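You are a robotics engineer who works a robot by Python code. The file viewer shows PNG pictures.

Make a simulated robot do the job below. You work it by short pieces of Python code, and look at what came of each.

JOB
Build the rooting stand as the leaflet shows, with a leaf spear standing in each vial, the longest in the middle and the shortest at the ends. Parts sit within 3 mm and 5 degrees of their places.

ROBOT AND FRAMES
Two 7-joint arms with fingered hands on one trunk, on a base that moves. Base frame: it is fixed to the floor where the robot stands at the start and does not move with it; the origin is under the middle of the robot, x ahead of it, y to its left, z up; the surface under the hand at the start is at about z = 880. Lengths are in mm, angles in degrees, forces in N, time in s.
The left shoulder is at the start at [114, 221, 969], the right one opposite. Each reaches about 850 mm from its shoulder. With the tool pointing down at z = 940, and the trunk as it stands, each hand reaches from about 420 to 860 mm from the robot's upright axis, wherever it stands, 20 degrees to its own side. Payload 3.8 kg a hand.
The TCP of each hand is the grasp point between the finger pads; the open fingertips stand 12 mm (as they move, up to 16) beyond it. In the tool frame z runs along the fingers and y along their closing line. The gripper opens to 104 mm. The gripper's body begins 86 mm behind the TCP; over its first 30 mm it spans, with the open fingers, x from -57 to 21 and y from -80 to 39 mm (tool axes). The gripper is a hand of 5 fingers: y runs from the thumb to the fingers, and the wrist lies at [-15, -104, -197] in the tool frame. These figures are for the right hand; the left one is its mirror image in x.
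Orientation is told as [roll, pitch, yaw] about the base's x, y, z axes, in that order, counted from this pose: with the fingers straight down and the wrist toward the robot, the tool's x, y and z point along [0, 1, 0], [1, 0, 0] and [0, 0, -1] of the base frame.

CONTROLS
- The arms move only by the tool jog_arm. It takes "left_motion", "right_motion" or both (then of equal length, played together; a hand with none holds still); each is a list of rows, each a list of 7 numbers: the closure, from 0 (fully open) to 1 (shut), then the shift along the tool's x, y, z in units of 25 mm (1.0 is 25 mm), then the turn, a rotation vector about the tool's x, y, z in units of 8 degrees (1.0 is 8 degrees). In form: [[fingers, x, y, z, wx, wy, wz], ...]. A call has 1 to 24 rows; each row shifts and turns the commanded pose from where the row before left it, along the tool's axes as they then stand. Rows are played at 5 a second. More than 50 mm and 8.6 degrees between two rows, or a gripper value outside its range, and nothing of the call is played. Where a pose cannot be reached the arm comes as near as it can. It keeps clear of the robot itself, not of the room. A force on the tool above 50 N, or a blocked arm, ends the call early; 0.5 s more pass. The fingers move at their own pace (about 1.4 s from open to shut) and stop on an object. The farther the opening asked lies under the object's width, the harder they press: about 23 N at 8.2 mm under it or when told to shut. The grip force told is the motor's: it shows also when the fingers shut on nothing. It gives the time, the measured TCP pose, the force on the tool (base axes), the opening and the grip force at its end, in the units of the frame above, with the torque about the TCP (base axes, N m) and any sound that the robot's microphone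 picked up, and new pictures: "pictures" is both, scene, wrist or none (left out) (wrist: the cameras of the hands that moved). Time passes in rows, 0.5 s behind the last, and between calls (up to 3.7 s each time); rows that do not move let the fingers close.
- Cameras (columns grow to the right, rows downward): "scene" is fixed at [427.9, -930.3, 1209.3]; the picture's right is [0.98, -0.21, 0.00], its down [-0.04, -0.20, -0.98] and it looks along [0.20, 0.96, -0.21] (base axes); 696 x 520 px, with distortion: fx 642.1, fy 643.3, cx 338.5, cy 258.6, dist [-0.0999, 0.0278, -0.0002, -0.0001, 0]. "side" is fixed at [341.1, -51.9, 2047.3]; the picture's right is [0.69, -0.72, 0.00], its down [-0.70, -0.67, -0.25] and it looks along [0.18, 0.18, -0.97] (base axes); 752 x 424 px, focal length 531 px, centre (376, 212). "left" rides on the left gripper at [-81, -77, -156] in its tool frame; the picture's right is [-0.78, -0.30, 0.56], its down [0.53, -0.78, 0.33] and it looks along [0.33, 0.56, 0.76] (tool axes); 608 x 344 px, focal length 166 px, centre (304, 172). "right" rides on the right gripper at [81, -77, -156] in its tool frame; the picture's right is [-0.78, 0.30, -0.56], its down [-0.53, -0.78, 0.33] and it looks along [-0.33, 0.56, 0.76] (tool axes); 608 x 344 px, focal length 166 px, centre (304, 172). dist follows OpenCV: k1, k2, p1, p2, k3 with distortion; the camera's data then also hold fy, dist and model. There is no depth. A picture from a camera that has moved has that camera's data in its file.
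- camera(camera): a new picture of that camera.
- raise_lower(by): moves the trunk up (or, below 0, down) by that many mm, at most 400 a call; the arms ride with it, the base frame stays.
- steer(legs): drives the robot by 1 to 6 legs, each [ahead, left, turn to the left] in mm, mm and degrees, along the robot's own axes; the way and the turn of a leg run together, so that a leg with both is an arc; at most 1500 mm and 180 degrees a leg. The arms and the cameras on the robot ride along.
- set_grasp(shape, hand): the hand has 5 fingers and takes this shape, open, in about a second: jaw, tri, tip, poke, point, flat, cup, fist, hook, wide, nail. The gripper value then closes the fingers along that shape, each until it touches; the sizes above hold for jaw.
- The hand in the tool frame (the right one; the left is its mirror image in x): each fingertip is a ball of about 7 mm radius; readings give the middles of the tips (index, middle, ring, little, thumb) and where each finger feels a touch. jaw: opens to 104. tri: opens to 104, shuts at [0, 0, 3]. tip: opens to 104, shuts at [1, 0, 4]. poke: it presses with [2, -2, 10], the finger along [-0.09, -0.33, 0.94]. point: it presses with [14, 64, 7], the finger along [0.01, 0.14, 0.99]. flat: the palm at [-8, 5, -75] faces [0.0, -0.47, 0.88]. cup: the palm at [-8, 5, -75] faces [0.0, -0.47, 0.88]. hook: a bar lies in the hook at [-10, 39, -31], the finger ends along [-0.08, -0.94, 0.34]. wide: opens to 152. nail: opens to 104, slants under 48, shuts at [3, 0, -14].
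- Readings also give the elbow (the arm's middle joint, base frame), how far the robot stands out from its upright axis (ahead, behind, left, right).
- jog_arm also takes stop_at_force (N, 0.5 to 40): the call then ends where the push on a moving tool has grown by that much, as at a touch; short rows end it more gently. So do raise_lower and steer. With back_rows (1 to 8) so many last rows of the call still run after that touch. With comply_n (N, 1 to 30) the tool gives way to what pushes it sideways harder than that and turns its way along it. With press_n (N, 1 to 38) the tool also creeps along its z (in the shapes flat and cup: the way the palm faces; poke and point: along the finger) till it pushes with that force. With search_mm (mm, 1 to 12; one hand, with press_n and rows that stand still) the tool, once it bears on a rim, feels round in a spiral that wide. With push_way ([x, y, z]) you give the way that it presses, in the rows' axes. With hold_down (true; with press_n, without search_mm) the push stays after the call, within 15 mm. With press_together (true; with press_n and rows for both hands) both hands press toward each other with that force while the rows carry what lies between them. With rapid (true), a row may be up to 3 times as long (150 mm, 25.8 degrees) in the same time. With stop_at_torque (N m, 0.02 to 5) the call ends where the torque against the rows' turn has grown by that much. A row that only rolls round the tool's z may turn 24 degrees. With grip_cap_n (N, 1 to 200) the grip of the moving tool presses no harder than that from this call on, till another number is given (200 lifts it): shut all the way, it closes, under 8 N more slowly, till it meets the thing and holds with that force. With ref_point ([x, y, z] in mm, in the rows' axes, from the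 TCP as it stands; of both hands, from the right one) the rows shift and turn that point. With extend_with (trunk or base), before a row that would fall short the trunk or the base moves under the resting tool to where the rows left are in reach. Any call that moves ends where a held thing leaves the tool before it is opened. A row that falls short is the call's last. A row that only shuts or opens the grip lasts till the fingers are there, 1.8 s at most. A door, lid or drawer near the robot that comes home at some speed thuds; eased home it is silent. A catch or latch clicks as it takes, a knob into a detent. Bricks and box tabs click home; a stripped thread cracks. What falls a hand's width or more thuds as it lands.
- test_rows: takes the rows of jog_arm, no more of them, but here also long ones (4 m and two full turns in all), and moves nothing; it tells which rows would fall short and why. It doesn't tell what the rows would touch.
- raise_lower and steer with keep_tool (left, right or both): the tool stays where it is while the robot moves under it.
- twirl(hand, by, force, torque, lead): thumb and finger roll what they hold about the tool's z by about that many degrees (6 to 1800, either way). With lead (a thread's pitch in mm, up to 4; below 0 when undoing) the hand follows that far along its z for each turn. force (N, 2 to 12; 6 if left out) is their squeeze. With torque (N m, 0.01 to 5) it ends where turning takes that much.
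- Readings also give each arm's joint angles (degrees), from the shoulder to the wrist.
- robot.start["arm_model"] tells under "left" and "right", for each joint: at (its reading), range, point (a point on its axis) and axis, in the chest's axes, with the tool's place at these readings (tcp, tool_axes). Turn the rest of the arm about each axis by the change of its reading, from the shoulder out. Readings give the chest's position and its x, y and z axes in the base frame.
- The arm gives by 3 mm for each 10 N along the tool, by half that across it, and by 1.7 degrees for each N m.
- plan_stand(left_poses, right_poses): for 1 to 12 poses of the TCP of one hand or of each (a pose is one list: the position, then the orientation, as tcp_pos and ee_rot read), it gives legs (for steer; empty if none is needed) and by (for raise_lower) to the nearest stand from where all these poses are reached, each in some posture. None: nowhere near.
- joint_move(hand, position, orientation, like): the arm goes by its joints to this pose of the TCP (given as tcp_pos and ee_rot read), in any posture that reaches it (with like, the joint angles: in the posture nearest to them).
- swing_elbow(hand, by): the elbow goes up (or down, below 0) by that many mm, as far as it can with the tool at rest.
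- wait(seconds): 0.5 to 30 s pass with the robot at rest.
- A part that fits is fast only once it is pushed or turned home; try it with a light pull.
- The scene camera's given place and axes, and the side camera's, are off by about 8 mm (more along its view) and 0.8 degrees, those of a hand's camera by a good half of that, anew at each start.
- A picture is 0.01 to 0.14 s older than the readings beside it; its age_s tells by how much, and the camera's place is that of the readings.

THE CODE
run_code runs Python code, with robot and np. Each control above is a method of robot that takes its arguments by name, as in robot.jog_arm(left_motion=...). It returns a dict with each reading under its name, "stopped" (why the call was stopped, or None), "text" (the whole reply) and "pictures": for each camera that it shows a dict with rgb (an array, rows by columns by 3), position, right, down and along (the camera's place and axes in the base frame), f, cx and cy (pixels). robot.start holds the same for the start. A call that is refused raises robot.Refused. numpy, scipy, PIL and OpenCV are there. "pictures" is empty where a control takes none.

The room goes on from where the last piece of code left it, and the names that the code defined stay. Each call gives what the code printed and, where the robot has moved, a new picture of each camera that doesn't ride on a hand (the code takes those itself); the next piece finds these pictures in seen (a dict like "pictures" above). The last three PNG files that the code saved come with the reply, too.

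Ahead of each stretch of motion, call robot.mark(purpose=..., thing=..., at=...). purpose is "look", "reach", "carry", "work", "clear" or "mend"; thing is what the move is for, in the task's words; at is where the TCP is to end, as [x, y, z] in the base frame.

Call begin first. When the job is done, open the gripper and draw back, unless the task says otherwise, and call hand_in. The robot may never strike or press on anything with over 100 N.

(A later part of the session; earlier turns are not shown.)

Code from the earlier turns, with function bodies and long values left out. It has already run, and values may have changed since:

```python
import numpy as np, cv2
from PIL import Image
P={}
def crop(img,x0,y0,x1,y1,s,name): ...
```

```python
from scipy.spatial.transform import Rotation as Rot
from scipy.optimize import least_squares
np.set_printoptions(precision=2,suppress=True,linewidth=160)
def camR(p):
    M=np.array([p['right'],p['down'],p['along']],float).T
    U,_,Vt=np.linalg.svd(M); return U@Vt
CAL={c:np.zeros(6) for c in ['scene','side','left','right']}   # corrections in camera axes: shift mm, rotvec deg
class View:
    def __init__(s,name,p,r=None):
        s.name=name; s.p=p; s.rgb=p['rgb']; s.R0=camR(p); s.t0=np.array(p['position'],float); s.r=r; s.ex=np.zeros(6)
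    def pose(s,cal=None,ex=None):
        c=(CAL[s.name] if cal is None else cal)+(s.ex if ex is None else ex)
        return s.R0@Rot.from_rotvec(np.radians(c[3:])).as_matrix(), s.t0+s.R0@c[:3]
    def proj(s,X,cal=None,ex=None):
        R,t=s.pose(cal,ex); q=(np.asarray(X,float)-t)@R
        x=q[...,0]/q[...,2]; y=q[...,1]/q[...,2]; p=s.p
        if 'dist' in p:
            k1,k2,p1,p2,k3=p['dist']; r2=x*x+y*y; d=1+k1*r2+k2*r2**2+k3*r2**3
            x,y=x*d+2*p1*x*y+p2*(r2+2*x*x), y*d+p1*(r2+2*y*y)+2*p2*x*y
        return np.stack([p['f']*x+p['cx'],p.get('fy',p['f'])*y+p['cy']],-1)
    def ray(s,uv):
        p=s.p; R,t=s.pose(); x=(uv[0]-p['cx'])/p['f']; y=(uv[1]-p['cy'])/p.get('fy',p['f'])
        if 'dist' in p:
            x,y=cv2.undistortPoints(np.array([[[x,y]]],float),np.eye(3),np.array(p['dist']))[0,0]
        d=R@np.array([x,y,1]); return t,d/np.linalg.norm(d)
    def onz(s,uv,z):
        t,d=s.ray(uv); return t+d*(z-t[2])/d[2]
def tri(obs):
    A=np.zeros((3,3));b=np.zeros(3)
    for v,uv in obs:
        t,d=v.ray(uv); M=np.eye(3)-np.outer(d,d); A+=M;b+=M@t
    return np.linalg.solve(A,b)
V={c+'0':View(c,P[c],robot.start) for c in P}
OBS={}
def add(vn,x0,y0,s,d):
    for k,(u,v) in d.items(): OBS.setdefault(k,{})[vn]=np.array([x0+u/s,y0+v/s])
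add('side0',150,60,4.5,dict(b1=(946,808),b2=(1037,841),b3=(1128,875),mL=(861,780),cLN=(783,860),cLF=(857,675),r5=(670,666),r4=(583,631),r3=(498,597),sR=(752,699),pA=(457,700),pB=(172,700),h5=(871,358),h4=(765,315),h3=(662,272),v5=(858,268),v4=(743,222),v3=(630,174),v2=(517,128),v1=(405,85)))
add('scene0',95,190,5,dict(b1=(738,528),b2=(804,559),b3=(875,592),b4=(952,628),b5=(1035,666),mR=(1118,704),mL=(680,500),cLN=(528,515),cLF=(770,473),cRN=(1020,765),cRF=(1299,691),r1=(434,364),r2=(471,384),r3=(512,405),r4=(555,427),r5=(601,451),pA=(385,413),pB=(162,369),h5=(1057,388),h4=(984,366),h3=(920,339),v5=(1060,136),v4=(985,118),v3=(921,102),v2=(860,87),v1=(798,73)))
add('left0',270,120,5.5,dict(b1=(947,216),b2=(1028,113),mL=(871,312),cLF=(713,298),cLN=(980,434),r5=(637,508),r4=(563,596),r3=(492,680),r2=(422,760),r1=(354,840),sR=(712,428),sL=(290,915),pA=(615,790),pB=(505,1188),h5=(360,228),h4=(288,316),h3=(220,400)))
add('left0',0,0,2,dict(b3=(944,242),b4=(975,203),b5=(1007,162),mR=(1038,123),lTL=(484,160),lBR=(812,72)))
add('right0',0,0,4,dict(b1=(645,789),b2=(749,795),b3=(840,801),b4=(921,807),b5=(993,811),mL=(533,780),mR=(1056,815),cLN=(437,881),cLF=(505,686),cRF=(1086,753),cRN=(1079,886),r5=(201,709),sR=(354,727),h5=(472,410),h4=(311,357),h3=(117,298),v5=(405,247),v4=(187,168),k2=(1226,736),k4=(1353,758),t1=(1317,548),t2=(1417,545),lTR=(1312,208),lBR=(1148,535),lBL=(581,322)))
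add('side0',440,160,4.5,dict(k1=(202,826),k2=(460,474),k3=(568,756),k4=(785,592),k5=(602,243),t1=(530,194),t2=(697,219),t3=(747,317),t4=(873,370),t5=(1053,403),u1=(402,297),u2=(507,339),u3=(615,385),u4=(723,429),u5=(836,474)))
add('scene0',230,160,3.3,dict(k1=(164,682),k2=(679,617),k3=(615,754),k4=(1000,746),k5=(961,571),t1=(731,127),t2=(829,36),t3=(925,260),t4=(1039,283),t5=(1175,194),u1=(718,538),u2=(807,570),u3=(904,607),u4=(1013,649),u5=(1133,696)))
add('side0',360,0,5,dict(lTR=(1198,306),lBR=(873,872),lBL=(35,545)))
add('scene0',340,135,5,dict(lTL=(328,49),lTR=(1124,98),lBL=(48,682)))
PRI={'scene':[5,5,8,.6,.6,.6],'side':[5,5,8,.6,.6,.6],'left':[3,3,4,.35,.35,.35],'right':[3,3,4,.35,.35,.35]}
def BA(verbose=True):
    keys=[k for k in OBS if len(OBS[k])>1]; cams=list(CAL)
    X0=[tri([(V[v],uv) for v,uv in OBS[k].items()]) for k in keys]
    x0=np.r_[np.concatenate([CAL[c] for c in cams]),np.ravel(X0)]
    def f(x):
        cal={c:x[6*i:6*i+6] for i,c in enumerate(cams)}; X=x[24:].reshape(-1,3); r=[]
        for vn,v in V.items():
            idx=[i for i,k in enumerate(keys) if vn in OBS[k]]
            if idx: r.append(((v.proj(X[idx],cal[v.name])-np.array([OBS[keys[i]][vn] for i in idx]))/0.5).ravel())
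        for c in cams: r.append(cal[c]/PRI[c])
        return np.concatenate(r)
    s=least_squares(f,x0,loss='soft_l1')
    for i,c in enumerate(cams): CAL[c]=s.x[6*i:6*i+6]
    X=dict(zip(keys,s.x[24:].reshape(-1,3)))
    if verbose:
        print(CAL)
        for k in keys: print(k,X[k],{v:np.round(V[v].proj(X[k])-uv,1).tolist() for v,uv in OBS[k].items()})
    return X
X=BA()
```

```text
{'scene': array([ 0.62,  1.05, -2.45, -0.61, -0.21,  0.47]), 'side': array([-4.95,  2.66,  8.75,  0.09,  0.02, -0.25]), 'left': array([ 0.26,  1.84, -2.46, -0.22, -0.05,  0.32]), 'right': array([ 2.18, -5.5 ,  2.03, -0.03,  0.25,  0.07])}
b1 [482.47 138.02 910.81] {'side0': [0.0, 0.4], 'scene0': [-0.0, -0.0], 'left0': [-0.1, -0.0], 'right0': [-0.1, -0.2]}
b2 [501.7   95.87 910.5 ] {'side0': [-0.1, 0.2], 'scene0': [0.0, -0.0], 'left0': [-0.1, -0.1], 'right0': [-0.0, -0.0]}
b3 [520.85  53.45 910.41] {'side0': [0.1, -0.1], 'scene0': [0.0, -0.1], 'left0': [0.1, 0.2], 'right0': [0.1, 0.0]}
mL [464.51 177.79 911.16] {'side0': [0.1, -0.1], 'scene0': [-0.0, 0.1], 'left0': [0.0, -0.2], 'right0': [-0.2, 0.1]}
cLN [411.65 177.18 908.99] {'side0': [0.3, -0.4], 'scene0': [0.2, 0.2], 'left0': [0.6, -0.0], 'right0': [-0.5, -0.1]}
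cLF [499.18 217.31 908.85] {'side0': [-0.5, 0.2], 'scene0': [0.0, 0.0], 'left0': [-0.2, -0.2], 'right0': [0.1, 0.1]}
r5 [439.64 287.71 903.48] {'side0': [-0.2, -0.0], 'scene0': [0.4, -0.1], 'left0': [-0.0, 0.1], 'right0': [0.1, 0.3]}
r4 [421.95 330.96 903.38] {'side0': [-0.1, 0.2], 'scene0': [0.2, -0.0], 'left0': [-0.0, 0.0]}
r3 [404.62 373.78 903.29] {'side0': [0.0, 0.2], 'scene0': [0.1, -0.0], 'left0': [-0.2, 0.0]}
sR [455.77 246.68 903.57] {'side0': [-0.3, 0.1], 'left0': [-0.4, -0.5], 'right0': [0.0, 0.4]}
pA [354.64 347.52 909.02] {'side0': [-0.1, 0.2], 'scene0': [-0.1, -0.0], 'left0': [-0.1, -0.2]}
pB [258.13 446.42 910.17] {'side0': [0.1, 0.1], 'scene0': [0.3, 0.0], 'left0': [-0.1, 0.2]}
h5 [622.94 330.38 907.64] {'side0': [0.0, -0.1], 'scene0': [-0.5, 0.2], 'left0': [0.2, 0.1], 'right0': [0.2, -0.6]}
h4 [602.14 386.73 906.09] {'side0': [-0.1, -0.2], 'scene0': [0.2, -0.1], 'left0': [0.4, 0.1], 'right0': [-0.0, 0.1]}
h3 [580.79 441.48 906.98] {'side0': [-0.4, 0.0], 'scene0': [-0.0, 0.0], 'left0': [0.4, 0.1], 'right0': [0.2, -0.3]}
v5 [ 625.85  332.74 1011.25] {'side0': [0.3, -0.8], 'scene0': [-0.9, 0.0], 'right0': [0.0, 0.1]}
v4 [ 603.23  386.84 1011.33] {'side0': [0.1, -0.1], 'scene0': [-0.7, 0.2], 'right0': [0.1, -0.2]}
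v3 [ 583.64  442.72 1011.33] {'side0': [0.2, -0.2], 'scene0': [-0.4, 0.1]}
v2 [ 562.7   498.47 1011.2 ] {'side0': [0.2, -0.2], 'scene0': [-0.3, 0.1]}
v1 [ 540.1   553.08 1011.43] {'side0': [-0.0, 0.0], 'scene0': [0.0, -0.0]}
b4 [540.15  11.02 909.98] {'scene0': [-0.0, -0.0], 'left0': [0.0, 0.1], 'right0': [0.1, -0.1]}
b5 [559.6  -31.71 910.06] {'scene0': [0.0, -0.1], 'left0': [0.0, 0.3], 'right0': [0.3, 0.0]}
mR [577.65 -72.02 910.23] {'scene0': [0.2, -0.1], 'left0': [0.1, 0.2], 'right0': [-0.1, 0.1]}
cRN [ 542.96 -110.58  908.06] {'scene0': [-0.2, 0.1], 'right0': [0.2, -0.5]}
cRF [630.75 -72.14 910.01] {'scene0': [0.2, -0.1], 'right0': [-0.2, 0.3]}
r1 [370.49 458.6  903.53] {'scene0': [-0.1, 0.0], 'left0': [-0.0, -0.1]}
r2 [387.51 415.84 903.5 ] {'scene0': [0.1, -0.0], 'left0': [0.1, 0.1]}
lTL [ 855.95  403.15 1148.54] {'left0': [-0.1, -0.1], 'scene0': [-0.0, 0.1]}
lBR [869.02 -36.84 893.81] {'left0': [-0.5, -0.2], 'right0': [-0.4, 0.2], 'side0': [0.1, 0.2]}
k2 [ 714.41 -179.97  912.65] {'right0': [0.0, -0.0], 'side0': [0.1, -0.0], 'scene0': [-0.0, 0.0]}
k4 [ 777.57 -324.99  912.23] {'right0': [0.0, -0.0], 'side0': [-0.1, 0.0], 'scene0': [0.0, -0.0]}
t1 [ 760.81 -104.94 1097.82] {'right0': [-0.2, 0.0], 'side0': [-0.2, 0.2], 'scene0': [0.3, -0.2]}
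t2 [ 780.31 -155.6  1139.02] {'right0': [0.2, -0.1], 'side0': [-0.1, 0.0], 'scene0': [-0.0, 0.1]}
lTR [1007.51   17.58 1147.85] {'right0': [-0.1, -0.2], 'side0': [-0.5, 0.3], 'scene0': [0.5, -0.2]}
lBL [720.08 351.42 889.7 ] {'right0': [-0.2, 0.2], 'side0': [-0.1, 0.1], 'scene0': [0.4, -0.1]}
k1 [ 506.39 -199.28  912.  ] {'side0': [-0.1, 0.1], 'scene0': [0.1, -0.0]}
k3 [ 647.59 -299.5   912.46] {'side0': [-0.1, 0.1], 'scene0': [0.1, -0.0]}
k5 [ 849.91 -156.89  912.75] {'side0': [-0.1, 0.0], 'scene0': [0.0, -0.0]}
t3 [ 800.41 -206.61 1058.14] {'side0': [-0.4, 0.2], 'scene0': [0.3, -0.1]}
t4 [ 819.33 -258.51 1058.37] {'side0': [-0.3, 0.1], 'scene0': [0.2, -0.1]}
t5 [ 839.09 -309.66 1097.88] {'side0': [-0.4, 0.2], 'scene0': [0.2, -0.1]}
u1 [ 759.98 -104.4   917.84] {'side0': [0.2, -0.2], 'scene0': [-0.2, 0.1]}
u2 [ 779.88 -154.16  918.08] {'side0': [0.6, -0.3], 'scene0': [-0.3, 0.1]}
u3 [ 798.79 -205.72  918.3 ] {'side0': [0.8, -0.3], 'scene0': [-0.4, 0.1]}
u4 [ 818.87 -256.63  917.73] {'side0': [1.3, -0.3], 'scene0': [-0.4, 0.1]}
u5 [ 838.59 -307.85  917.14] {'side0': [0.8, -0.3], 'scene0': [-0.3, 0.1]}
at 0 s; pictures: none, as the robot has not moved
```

```python
from PIL import ImageDraw
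def zoom(v,x0,y0,x1,y1,s,curves=(),pts=(),gain=1.0,grid=True,gamma=1.0):
    img=v.rgb if hasattr(v,'rgb') else v
    H,W=img.shape[:2]; x0=int(max(0,x0));y0=int(max(0,y0));x1=int(min(W,x1));y1=int(min(H,y1))
    a=np.clip(255*((img[y0:y1,x0:x1]/255.*gain)**gamma),0,255).astype(np.uint8)
    im=Image.fromarray(a).resize((int((x1-x0)*s),int((y1-y0)*s)),Image.BICUBIC); d=ImageDraw.Draw(im)
    if grid:
        st=5 if s>=10 else 10 if s>=4 else 20
        for x in range((x0//st+1)*st,x1,st): d.line([((x-x0)*s,0),((x-x0)*s,6)],fill='yellow'); d.text(((x-x0)*s-8,7),str(x),fill='yellow')
        for y in range((y0//st+1)*st,y1,st): d.line([(0,(y-y0)*s),(6,(y-y0)*s)],fill='yellow'); d.text((8,(y-y0)*s-5),str(y),fill='yellow')
    for c in curves:
        col='cyan'
        if isinstance(c,tuple): c,col=c
        uv=(v.proj(c)-[x0,y0])*s; d.line([tuple(q) for q in uv],fill=col)
    for q in pts:
        u=(v.proj(q)-[x0,y0])*s; d.line([(u[0]-5,u[1]),(u[0]+5,u[1])],fill='red'); d.line([(u[0],u[1]-5),(u[0],u[1]+5)],fill='red')
    return im
def around(v,X,rad,size=600,**k):
    u=v.proj(X); R,t=v.pose(); h=rad*v.p['f']/((np.array(X)-t)@R[:,2]); h=max(8,int(h))
    return zoom(v,u[0]-h,u[1]-h,u[0]+h,u[1]+h,size/(2*h),**k)
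def tile(ims,name,cols=2):
    w=max(i.width for i in ims);h=max(i.height for i in ims); rows=(len(ims)+cols-1)//cols
    o=Image.new('RGB',(w*cols,h*rows))
    for n,i in enumerate(ims): o.paste(i,((n%cols)*w,(n//cols)*h))
    o.save(name)
zoom(V['scene0'],195,200,250,275,16,gain=1.4).save('a.png')
tile([around(V[v],X[k],35,450,gain=1.2) for k in ['pA','pB'] for v in ['scene0','side0','left0']],'b.png',3)
tile([zoom(V['side0'],240,125,285,175,14),zoom(V['left0'],275,205,345,265,10)],'c.png')
```

```text
at 0 s; pictures: a.png, b.png, c.png
```

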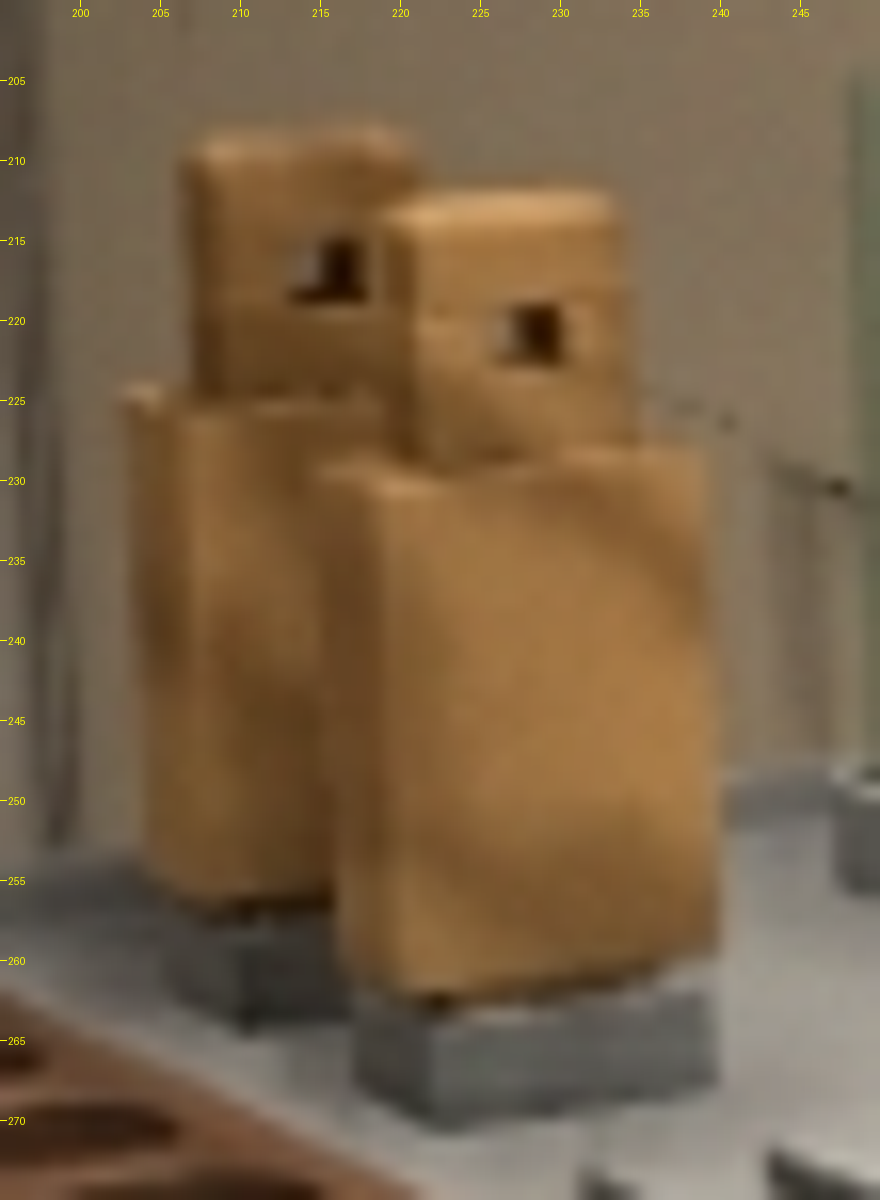

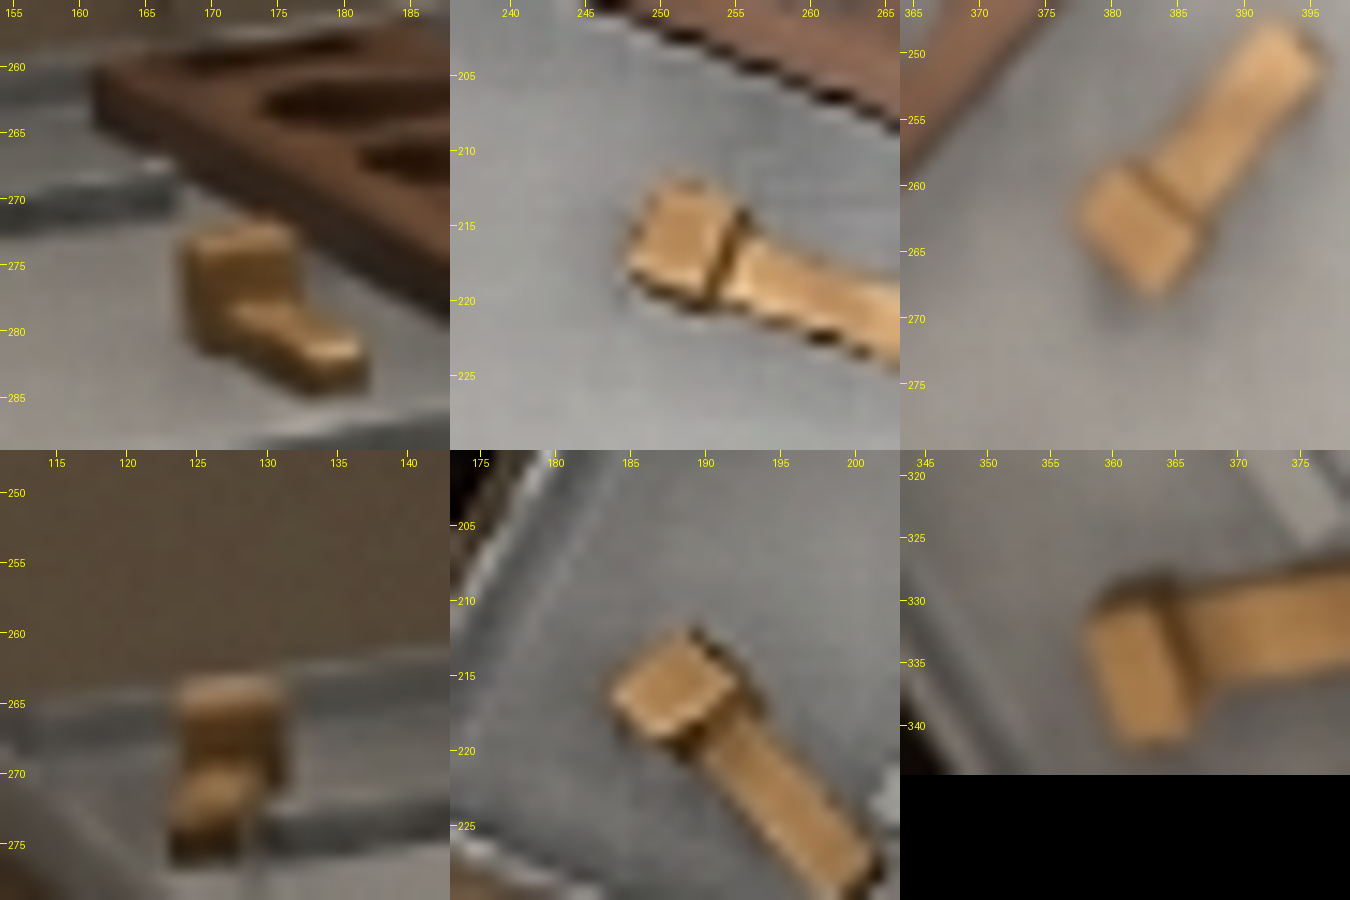

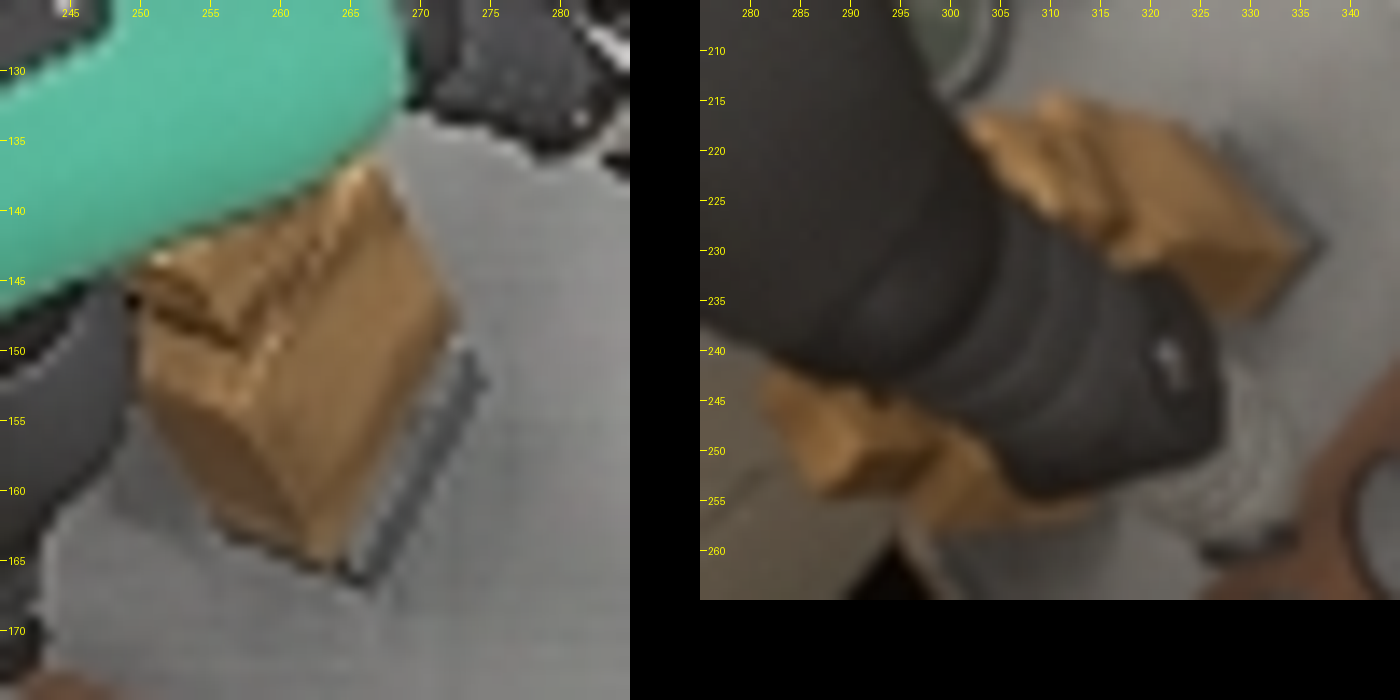

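```python
from scipy.ndimage import map_coordinates, gaussian_filter
def Rz(a): return Rot.from_euler('z',a,degrees=True).as_matrix()
def rv(w): return Rot.from_rotvec(np.radians(w)).as_matrix()
def seg(a,b,n):
    a=np.array(a,float);b=np.array(b,float); t=np.linspace(.12,.88,n)[:,None]; return (a+(b-a)*t, np.tile((b-a)/np.linalg.norm(b-a),(n,1)), np.array([a,b]))
def rect(cx,cy,z,w,l,n=4,m=4):
    c=[(cx-w/2,cy-l/2,z),(cx+w/2,cy-l/2,z),(cx+w/2,cy+l/2,z),(cx-w/2,cy+l/2,z)]
    return [seg(c[i],c[(i+1)%4],n if i%2==0 else m) for i in range(4)]
def boxe(cx,cy,z0,z1,w,l,n=4,m=4,k=4,bottom=True):
    e=rect(cx,cy,z1,w,l,n,m)+(rect(cx,cy,z0,w,l,n,m) if bottom else [])
    if k: e+=[seg((cx+a*w/2,cy+b*l/2,z0),(cx+a*w/2,cy+b*l/2,z1),k) for a in(-1,1) for b in(-1,1)]
    return e
def circ(cx,cy,z,d,n=24):
    a=np.arange(n)*2*np.pi/n; A=np.linspace(0,2*np.pi,49)
    return [(np.c_[cx+d/2*np.cos(a),cy+d/2*np.sin(a),np.full(n,z)],np.c_[-np.sin(a),np.cos(a),np.zeros(n)],np.c_[cx+d/2*np.cos(A),cy+d/2*np.sin(A),np.full(49,z)])]
def sil(cam,z0,z1,d,n=6,d1=None):
    r=np.hypot(cam[0],cam[1]); a0=np.arctan2(cam[1],cam[0]); da=np.arccos(min(1,d/2/r)); d1=d if d1 is None else d1
    return [seg((d/2*np.cos(a),d/2*np.sin(a),z0),(d1/2*np.cos(a),d1/2*np.sin(a),z1),n) for a in(a0-da,a0+da)]
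def Bx(cx,cy,z0,z1,w,l): return ('b',np.array([cx-w/2,cy-l/2,z0]),np.array([cx+w/2,cy+l/2,z1]))
def Cy(z0,z1,d): return ('c',z0,z1,d/2)
# local frames: x across (away from the robot), y along the row (to the left), z up
def m_base(D,cam):
    e=rect(0,0,0,D['bw'],D['bl'],8,24)+rect(0,D['ms']/2,0,D['mw'],D['mt'],6,3)+rect(0,-D['ms']/2,0,D['mw'],D['mt'],6,3)
    for i in range(5): e+=circ(0,(2-i)*D['hs'],0,D['hd'])
    return e,[]
def m_rail(D,cam):
    e=rect(0,0,0,D['rw'],D['rl'],5,24)+rect(0,D['ms']/2,0,D['sw'],D['st'],6,3)+rect(0,-D['ms']/2,0,D['sw'],D['st'],6,3)
    for i in range(5): e+=circ(0,(2-i)*D['hs'],0,D['rd'])
    return e,[]
def m_post(D,cam):   # origin: middle of the body's underside
    h=D['ph']; e=boxe(0,0,0,h,D['pw'],D['pt'],6,4,8)+boxe(0,0,h,h+D['th'],D['tw'],D['tt'],5,3,5,bottom=False)
    return e,[Bx(0,0,0,h,D['pw'],D['pt']),Bx(0,0,h,h+D['th'],D['tw'],D['tt'])]
def m_pin(D,cam):   # origin: under the head's middle, shank along -y
    yc=-D['kl']/2-D['nl']/2
    e=boxe(0,0,0,D['kh'],D['kw'],D['kl'],4,3,3)+boxe(0,yc,0,D['nh'],D['nw'],D['nl'],3,7,0)
    return e,[Bx(0,0,0,D['kh'],D['kw'],D['kl']),Bx(0,yc,0,D['nh'],D['nw'],D['nl'])]
def m_vial(D,cam):  # origin: middle of the top rim
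    return circ(0,0,0,D['vd'])+sil(cam,-D['vs'],0,D['vd'],10),[]
def m_collar(D,cam): # origin: middle of the top face
    e=circ(0,0,0,D['cd'])+circ(0,0,0,D['ci'],16)+circ(0,0,-D['ch'],D['cd'])+sil(cam,-D['ch'],0,D['cd'],4)+sil(cam,-D['ch']-D['qh'],-D['ch'],D['qd'],4)+circ(0,0,-D['ch']-D['qh'],D['qd'])
    return e,[Cy(-D['ch'],0,D['cd']),Cy(-D['ch']-D['qh'],-D['ch'],D['qd'])]
DIM=dict(bw=96,bl=316,ms=274,mw=29,mt=15,hs=46.6,hd=36,rw=50,rl=310,sw=30,st=16,rd=36,ph=70,pw=46,pt=22,th=35,tw=28,tt=14,kw=16,kl=12,kh=16,nw=10,nh=6,nl=32,vd=32,vs=90,cd=38,ci=17,ch=12,qh=10,qd=25)
DIM={k:float(v) for k,v in DIM.items()}
OBJ={}  # name -> dict(model, pose[x,y,z,rx,ry,yaw], views, hand)
def oT(o,pose,v=None):
    R=Rot.from_euler('xyz',pose[3:],degrees=True).as_matrix(); t=np.array(pose[:3],float)
    return R,t
def build(o,pose,D,v,cal=None,ex=None):
    R,t=oT(o,pose); cam=(v.pose(cal,ex)[1]-t)@R; e,s=o['model'](D,cam)
    return e,s,R,t,cam
def visible(Pl,cam,solids):
    d=cam-Pl; d/=np.linalg.norm(d,axis=1)[:,None]; ok=np.ones(len(Pl),bool)
    for s in solids:
        if s[0]=='b':
            lo=s[1]+.15;hi=s[2]-.15; t1=(lo-Pl)/d;t2=(hi-Pl)/d
            a=np.minimum(t1,t2).max(1);b=np.maximum(t1,t2).min(1); ok&=~((a<b)&(b>0))
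        else:
            r=s[3]-.3; A=d[:,0]**2+d[:,1]**2;B=(d[:,:2]*Pl[:,:2]).sum(1);C=(Pl[:,:2]**2).sum(1)-r*r; q=B*B-A*C; sq=np.sqrt(np.maximum(q,0))
            t1=(s[1]+.15-Pl[:,2])/d[:,2];t2=(s[2]-.15-Pl[:,2])/d[:,2]
            a=np.maximum((-B-sq)/A,np.minimum(t1,t2));b=np.minimum((-B+sq)/A,np.maximum(t1,t2)); ok&=~((q>0)&(a<b)&(b>0))
    return ok
MASK={}  # view -> list of polygons to leave out
def measure(on,vn,rng,thr=6):
    o=OBJ[on];v=V[vn]; e,s,R,t,cam=build(o,o['pose'],DIM,v)
    Pl=np.vstack([q[0] for q in e]);Tl=np.vstack([q[1] for q in e]); ok=visible(Pl,cam,s)
    if 'keep' in o: ok&=o['keep'](Pl,vn)
    Pw=Pl@R.T+t; Rc,tc=v.pose(); ok&=((Pw-tc)@Rc[:,2])>20
    uv=v.proj(Pw); tg=v.proj(Pw+Tl@R.T*.5)-uv; tg/=np.linalg.norm(tg,axis=1)[:,None]+1e-9; n=np.c_[-tg[:,1],tg[:,0]]
    H,W=v.rgb.shape[:2]; ok&=(uv[:,0]>3)&(uv[:,0]<W-3)&(uv[:,1]>3)&(uv[:,1]<H-3)
    for poly in MASK.get(vn,[])+MASK.get((on,vn),[]):
        pp=np.array(poly,np.float32); ok&=np.array([cv2.pointPolygonTest(pp,(float(a),float(b)),False)<0 for a,b in uv])
    if not hasattr(v,'f'): v.f=gaussian_filter(v.rgb.astype(float),(0.6,0.6,0))
    ss=np.arange(-rng-.5,rng+.51,.125); idx=np.where(ok)[0]
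    if len(idx)==0: return None
    Q=uv[idx,None,None,:]+ss[None,:,None,None]*n[idx,None,None,:]+np.array([-1,0,1.])[None,None,:,None]*tg[idx,None,None,:]
    pr=np.stack([map_coordinates(v.f[...,c],[Q[...,1]-.5,Q[...,0]-.5],order=3,mode='nearest').mean(2) for c in range(3)],-1)
    g=np.linalg.norm(pr[:,8:]-pr[:,:-8],axis=2); sc=ss[4:-4]
    pk=np.zeros_like(g,bool); pk[:,1:-1]=(g[:,1:-1]>=g[:,:-2])&(g[:,1:-1]>=g[:,2:])
    j=(g*pk*np.exp(-.5*(sc/(.8*rng))**2)).argmax(1); gj=g[np.arange(len(j)),j]; good=(gj>thr)&(j>0)
    idx=idx[good]; return dict(on=on,vn=vn,idx=idx,uv=uv[idx]+sc[j[good],None]*n[idx],n=n[idx],w=np.clip(gj[good]/25,.3,1))
EXS=np.array([.3,.3,.3,.06,.06,.06])
def fit(objs,dims=(),cams=(),rngs=(2.5,1.5,1.2),exv=(),dsig=3,extra=None,quiet=False):
    for rng in rngs:
        M=[m for on in objs for vn in OBJ[on]['views'] for m in [measure(on,vn,rng)] if m and len(m['idx'])]
        sl={};x0=[]
        for on in objs: fr=OBJ[on].get('free',[0,1,2,5]); sl[on]=(len(x0),fr); x0+=list(np.array(OBJ[on]['pose'])[fr])
        d0=len(x0); x0+=[DIM[k] for k in dims]; c0=len(x0)
        for c in cams: x0+=list(CAL[c])
        e0=len(x0)
        for vn in exv: x0+=list(V[vn].ex)
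        x0=np.array(x0)
        def un(x):
            po={}
            for on,(i,fr) in sl.items(): p=np.array(OBJ[on]['pose'],float); p[fr]=x[i:i+len(fr)]; po[on]=p
            D=dict(DIM); D.update(zip(dims,x[d0:c0])); cal=dict(CAL); cal.update({c:x[c0+6*i:c0+6*i+6] for i,c in enumerate(cams)})
            return po,D,cal,{vn:x[e0+6*i:e0+6*i+6] for i,vn in enumerate(exv)}
        def f(x,split=False):
            po,D,cal,ex=un(x); r=[]
            for m in M:
                v=V[m['vn']]; xe=ex.get(m['vn']); e,s,R,t,cam=build(OBJ[m['on']],po[m['on']],D,v,cal[v.name],xe)
                Pw=np.vstack([q[0] for q in e])[m['idx']]@R.T+t
                q=((v.proj(Pw,cal[v.name],xe)-m['uv'])*m['n']).sum(1)
                r.append(q if split else m['w']*np.sign(q)*np.sqrt(np.log1p((q/.4)**2))*.7)
            if split: return r
            r.append((x[:d0]-x0[:d0])/10); r.append((x[d0:c0]-x0[d0:c0])/dsig)
            for c in cams: r.append(cal[c]/PRI[c])
            for vn in exv: r.append(ex[vn]/EXS)
            if extra: r.append(extra(po,D,cal,ex))
            return np.concatenate(r)
        s=least_squares(f,x0,x_scale='jac',max_nfev=15); po,D,cal,ex=un(s.x)
        for on in objs: OBJ[on]['pose']=po[on]
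        DIM.update(D); CAL.update({c:np.array(cal[c]) for c in cams})
        for vn in exv: V[vn].ex=np.array(ex[vn])
    if not quiet:
        sd=np.sqrt(np.diag(np.linalg.pinv(s.jac.T@s.jac)))
        for on in objs: i,fr=sl[on]; print(on,OBJ[on]['pose'],'sd',sd[i:i+len(fr)])
        if dims: print({k:round(DIM[k],1) for k in dims})
        for i,c in enumerate(cams): print(c,CAL[c],'sd',sd[c0+6*i:c0+6*i+6])
        print([(m['on'],m['vn'],len(r),round(float(np.median(abs(r))),2)) for m,r in zip(M,f(s.x,True))])
def wires(on,vn,col='cyan'):
    o=OBJ[on]; e,s,R,t,cam=build(o,o['pose'],DIM,V[vn]); out=[]
    for q in e:
        if len(q[2])==2:
            if visible(q[0],cam,s).mean()>.4: out.append((q[2]@R.T+t,col))
        else:
            ok=visible(q[2],cam,s)
            out+=[(q[2][i:i+2]@R.T+t,col) for i in range(len(ok)-1) if ok[i] and ok[i+1]]
    return out
def show(ons,vn,Xc,rad,size=600,**k):
    return around(V[vn],Xc,rad,size,curves=[w for on in ons for w in wires(on,vn)],**k)
MASK['side0']=[[(338,245),(370,243),(420,265),(445,236),(490,245),(490,350),(365,350),(338,270)],[(190,100),(295,100),(295,138),(267,136),(250,146),(246,180),(244,197),(225,203),(190,160)]]
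MASK['left0']=[[(200,130),(305,130),(300,215),(325,233),(336,260),(310,258),(280,240),(200,240)]]
OBJ['base']=dict(model=m_base,pose=np.array([521,53.3,910.3,0,0,24.4]),views=['scene0','side0','left0','right0'])
OBJ['rail']=dict(model=m_rail,pose=np.array([404.7,373.5,903.4,0,0,22]),views=['scene0','side0','left0','right0'],keep=lambda P,vn:P[:,1]>-150)
OBJ['pinA']=dict(model=m_pin,pose=np.array([354.6,347.5,893,0,0,27]),views=['scene0','side0','left0'])
OBJ['pinB']=dict(model=m_pin,pose=np.array([258.1,446.4,893,0,0,-9]),views=['scene0','side0','left0'])
fit(['base','rail'],dims=['bw','bl','ms','mw','mt','hs','hd','rw','sw','st','rd'])
fit(['pinA','pinB'],dims=['kw','kl','kh','nw','nh','nl'],rngs=(2,1.5,1.2,1))
a=tri([(V['scene0'],(219.3,230.8)),(V['side0'],(257.5,154))]); b=tri([(V['scene0'],(238.8,228.5)),(V['side0'],(266.5,137.2))]); c=tri([(V['scene0'],(220,262.3)),(V['side0'],(263.5,165.5))])
print(a,b,c)
tile([show(['base','rail'],v,[490,120,905],210,700) for v in ['scene0','side0','left0','right0']],'a.png')
tile([show([k],v,OBJ[k]['pose'][:3]+[0,-12,5],40,450,gain=1.2) for k in ['pinA','pinB'] for v in ['scene0','side0','left0']],'b.png',3)
```

```text
base [521.32  53.38 909.69   0.     0.    24.35] sd [0.08 0.09 0.08 0.05]
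rail [405.49 374.66 902.72   0.     0.    22.04] sd [0.14 0.17 0.13 0.1 ]
{'bw': np.float64(98.8), 'bl': np.float64(318.0), 'ms': np.float64(274.2), 'mw': np.float64(30.1), 'mt': np.float64(16.1), 'hs': np.float64(46.7), 'hd': np.float64(35.4), 'rw': np.float64(54.7), 'sw': np.float64(31.5), 'st': np.float64(17.1), 'rd': np.float64(35.8)}
[('base', 'scene0', 217, 0.18), ('base', 'side0', 96, 0.18), ('base', 'left0', 213, 0.18), ('base', 'right0', 216, 0.18), ('rail', 'scene0', 207, 0.18), ('rail', 'side0', 136, 0.22), ('rail', 'left0', 203, 0.27), ('rail', 'right0', 68, 0.18)]
pinA [355.   347.98 890.77   0.     0.    24.1 ] sd [0.28 0.39 0.39 0.82]
pinB [257.39 447.03 891.34   0.     0.    -3.58] sd [0.26 0.41 0.49 0.78]
{'kw': np.float64(15.1), 'kl': np.float64(11.4), 'kh': np.float64(17.1), 'nw': np.float64(8.7), 'nh': np.float64(6.8), 'nl': np.float64(31.2)}
[('pinA', 'scene0', 49, 0.23), ('pinA', 'side0', 57, 0.15), ('pinA', 'left0', 55, 0.25), ('pinB', 'scene0', 48, 0.26), ('pinB', 'side0', 57, 0.14), ('pinB', 'left0', 48, 0.35)]
[453.89 414.64 977.51] [494.39 428.98 977.96] [452.1  414.12 910.02]
at 0 s; pictures: a.png, b.png
```

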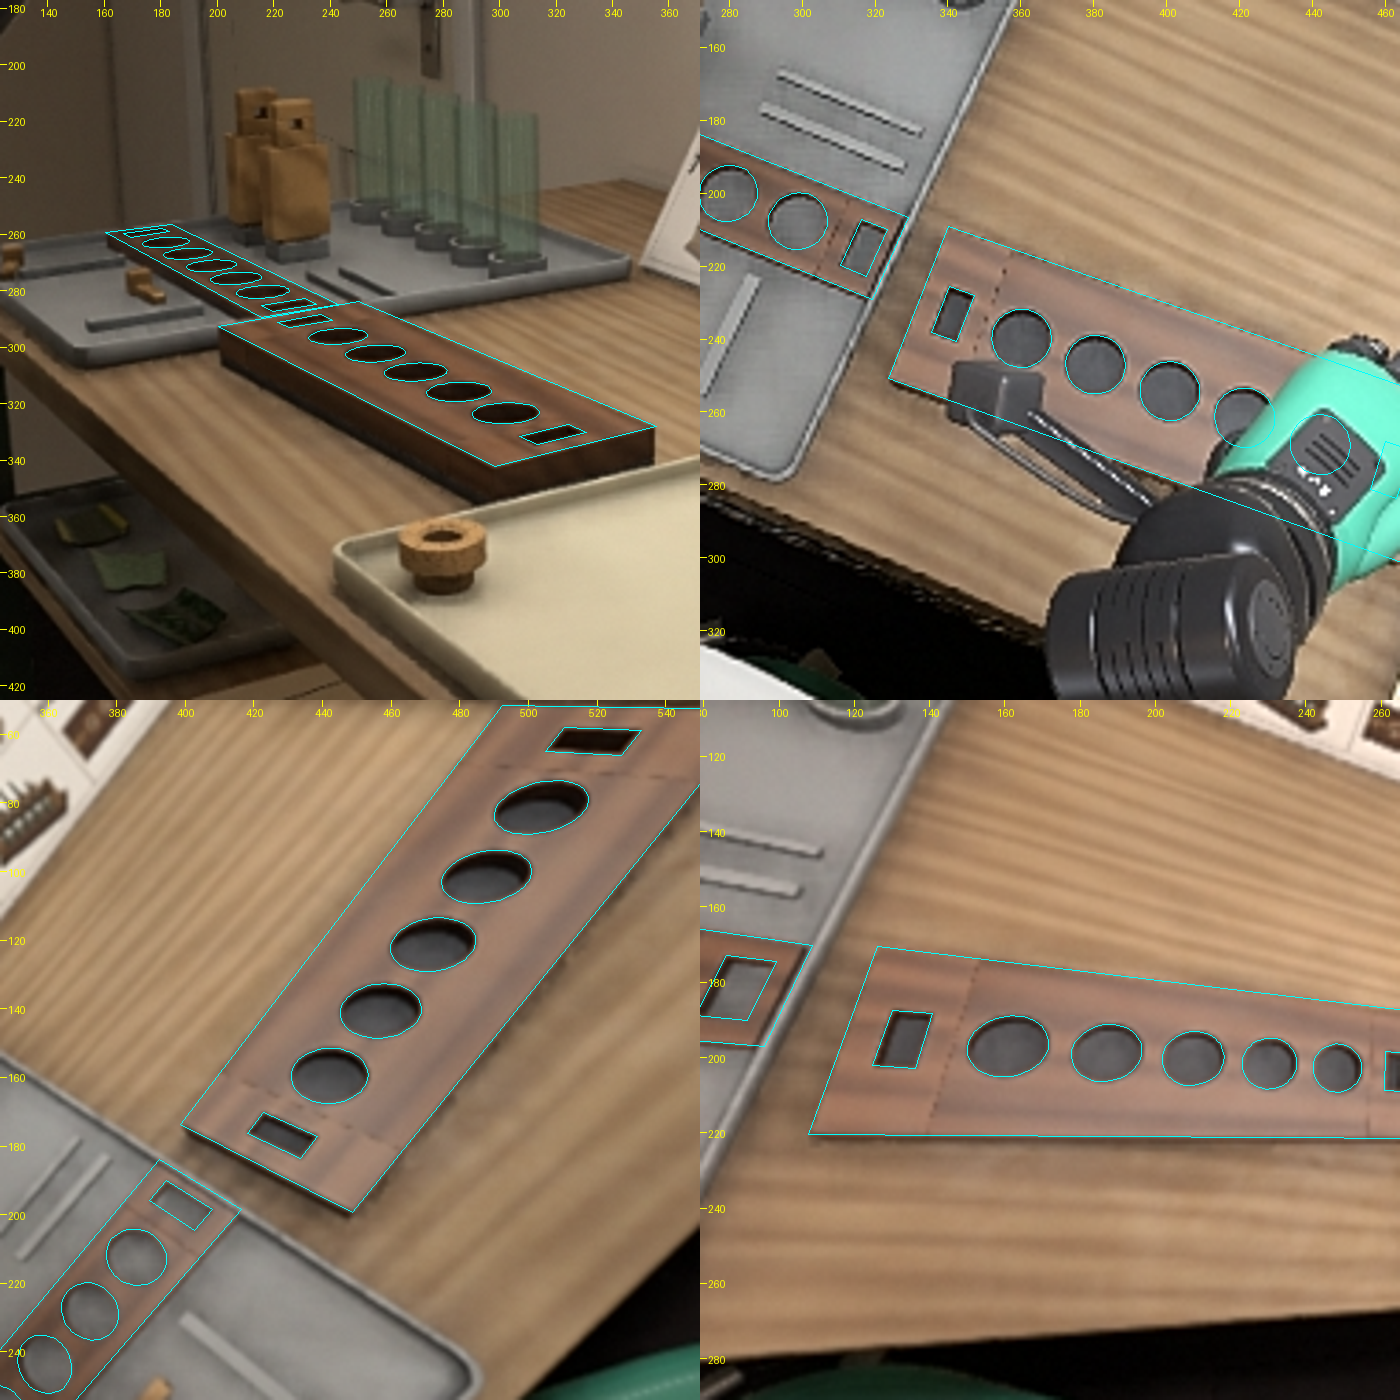

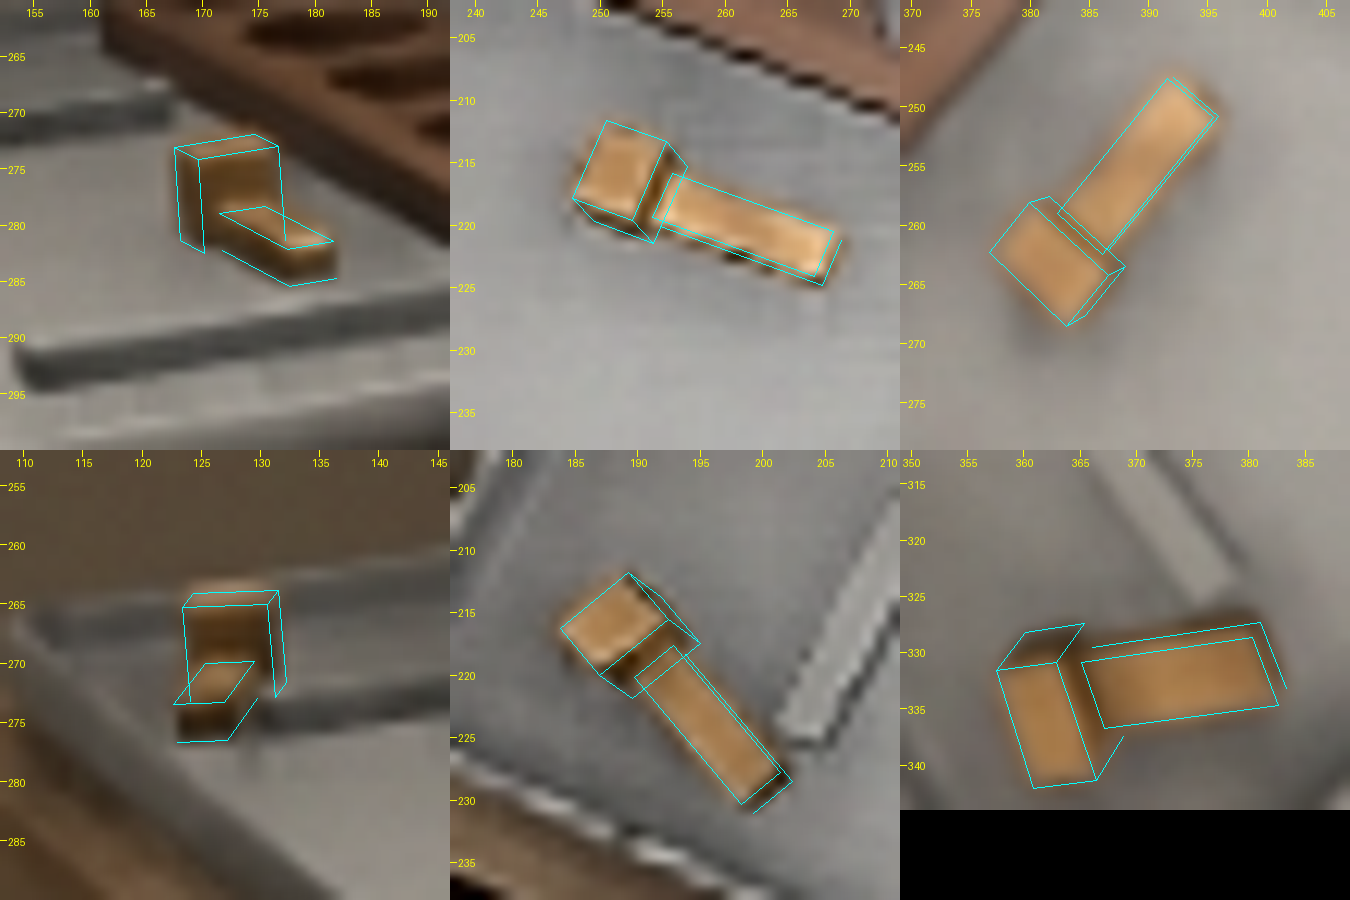

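```python
R0=np.array([[0,1,0],[1,0,0],[0,0,-1.]])
def E2R(e): return Rot.from_euler('xyz',e,degrees=True).as_matrix()@R0
def R2E(R): return Rot.from_matrix(R@R0.T).as_euler('xyz',degrees=True)
def tcp(r,h): return np.array(r[h+'_tcp_pos'],float),E2R(r[h+'_ee_rot'])
def tips(r,h):
    p,R=tcp(r,h); return np.array(r[h+'_fingertips'])@R.T+p
DIM.update(ph=68.,pw=44.,pt=20.,rl=312.)
OBJ['post1']=dict(model=m_post,pose=np.array([470,431,910,0,0,21.]),views=['scene0','side0','left0'])
q=tri([(V['scene0'],(214,208.8)),(V['left0'],(285.5,247.5))]);print(q)
OBJ['post2']=dict(model=m_post,pose=np.array([q[0],q[1],910,0,0,21.]),views=['scene0','left0'])
MASK[('post2','scene0')]=[[(219,210),(245,210),(245,275),(215,275),(214,228),(219,228)]]
fit(['post1','post2'],dims=['ph','pw','pt','th','tw','tt'],rngs=(2,1.5,1.2,1))
for i in range(1,6):
    OBJ[f'v{i}']=dict(model=m_vial,pose=np.r_[X[f'v{i}'],0,0,0],views=['scene0','side0']+(['right0'] if i>3 else [])+(['left0'] if i>2 else []),free=[0,1,2])
    OBJ[f'k{i}']=dict(model=m_collar,pose=np.r_[X[f'k{i}'],0,0,0],views=['scene0','side0'],free=[0,1,2])
fit([f'v{i}' for i in range(1,6)],dims=['vd'],rngs=(1.5,1.2))
fit([f'k{i}' for i in range(1,6)],dims=['cd','ci','ch','qh','qd'],rngs=(2,1.5,1.2))
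tile([show(['post1','post2'],v,[460,460,950],90,450,gain=1.2) for v in ['scene0','side0','left0']]+[show([f'v{i}' for i in range(1,6)],v,[585,440,950],150,450,gain=1.2) for v in ['scene0','side0','right0']]+[show(['k3'],v,X['k3'],35,450) for v in ['scene0','side0']],'a.png',3)
r0=robot.start
def ballc(v,c,rad=7):
    R,t=v.pose(); d=(c-t)/np.linalg.norm(c-t); a=np.cross(d,[0.1,0.2,1]);a/=np.linalg.norm(a);b=np.cross(d,a);A=np.linspace(0,2*np.pi,25)[:,None]
    return c+rad*(np.cos(A)*a+np.sin(A)*b)
def showtips(vn,h,rad=90,size=600,**k):
    v=V[vn];T=tips(v.r,h); return around(v,T[[0,4]].mean(0),rad,size,curves=[ballc(v,c) for c in T],**k)
tile([showtips('scene0','left',gain=1.8),showtips('scene0','right',gain=1.8),showtips('left0','left',gain=1.6),showtips('right0','right',gain=1.4)],'b.png')
```

```text
[ 444.82  494.98 1012.98]
post1 [470.01 430.51 910.87   0.     0.    21.61] sd [0.28 0.62 0.59 0.98]
post2 [445.36 495.1  910.73   0.     0.    20.63] sd [0.48 1.33 0.68 2.74]
{'ph': np.float64(67.9), 'pw': np.float64(47.3), 'pt': np.float64(19.9), 'th': np.float64(33.0), 'tw': np.float64(30.7), 'tt': np.float64(14.5)}
[('post1', 'scene0', 75, 0.24), ('post1', 'side0', 54, 0.13), ('post1', 'left0', 42, 0.13), ('post2', 'scene0', 51, 0.15), ('post2', 'left0', 29, 0.17)]
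v1 [ 539.9   552.39 1012.79    0.      0.      0.  ] sd [0.67 1.97 3.29]
v2 [ 561.68  497.68 1011.09    0.      0.      0.  ] sd [0.49 1.3  2.26]
v3 [ 582.83  442.77 1010.28    0.      0.      0.  ] sd [0.4  0.77 1.45]
v4 [ 604.26  387.9  1007.74    0.      0.      0.  ] sd [0.34 0.47 0.92]
v5 [ 625.02  331.92 1007.79    0.      0.      0.  ] sd [0.32 0.35 0.82]
{'vd': np.float64(32.0)}
[('v1', 'scene0', 23, 0.2), ('v1', 'side0', 36, 0.32), ('v2', 'scene0', 26, 0.09), ('v2', 'side0', 31, 0.09), ('v3', 'scene0', 26, 0.07), ('v3', 'side0', 26, 0.09), ('v3', 'left0', 6, 0.14), ('v4', 'scene0', 27, 0.49), ('v4', 'side0', 43, 0.21), ('v4', 'right0', 35, 0.36), ('v4', 'left0', 29, 0.07), ('v5', 'scene0', 28, 0.46), ('v5', 'side0', 43, 0.18), ('v5', 'right0', 33, 0.32), ('v5', 'left0', 36, 0.14)]
k1 [ 506.32 -200.18  913.11    0.      0.      0.  ] sd [0.16 0.44 0.23]
k2 [ 714.62 -179.96  913.4     0.      0.      0.  ] sd [0.17 0.23 0.18]
k3 [ 647.65 -300.24  913.16    0.      0.      0.  ] sd [0.15 0.23 0.17]
k4 [ 777.3  -325.62  913.3     0.      0.      0.  ] sd [0.18 0.23 0.17]
k5 [ 850.74 -157.43  913.44    0.      0.      0.  ] sd [0.31 0.33 0.22]
{'cd': np.float64(37.5), 'ci': np.float64(19.5), 'ch': np.float64(11.7), 'qh': np.float64(11.2), 'qd': np.float64(26.4)}
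[('k1', 'scene0', 77, 0.17), ('k1', 'side0', 21, 0.19), ('k2', 'scene0', 75, 0.18), ('k2', 'side0', 61, 0.19), ('k3', 'scene0', 76, 0.2), ('k3', 'side0', 61, 0.2), ('k4', 'scene0', 75, 0.12), ('k4', 'side0', 61, 0.31), ('k5', 'scene0', 51, 0.17), ('k5', 'side0', 54, 0.3)]
at 0 s; pictures: a.png, b.png
```

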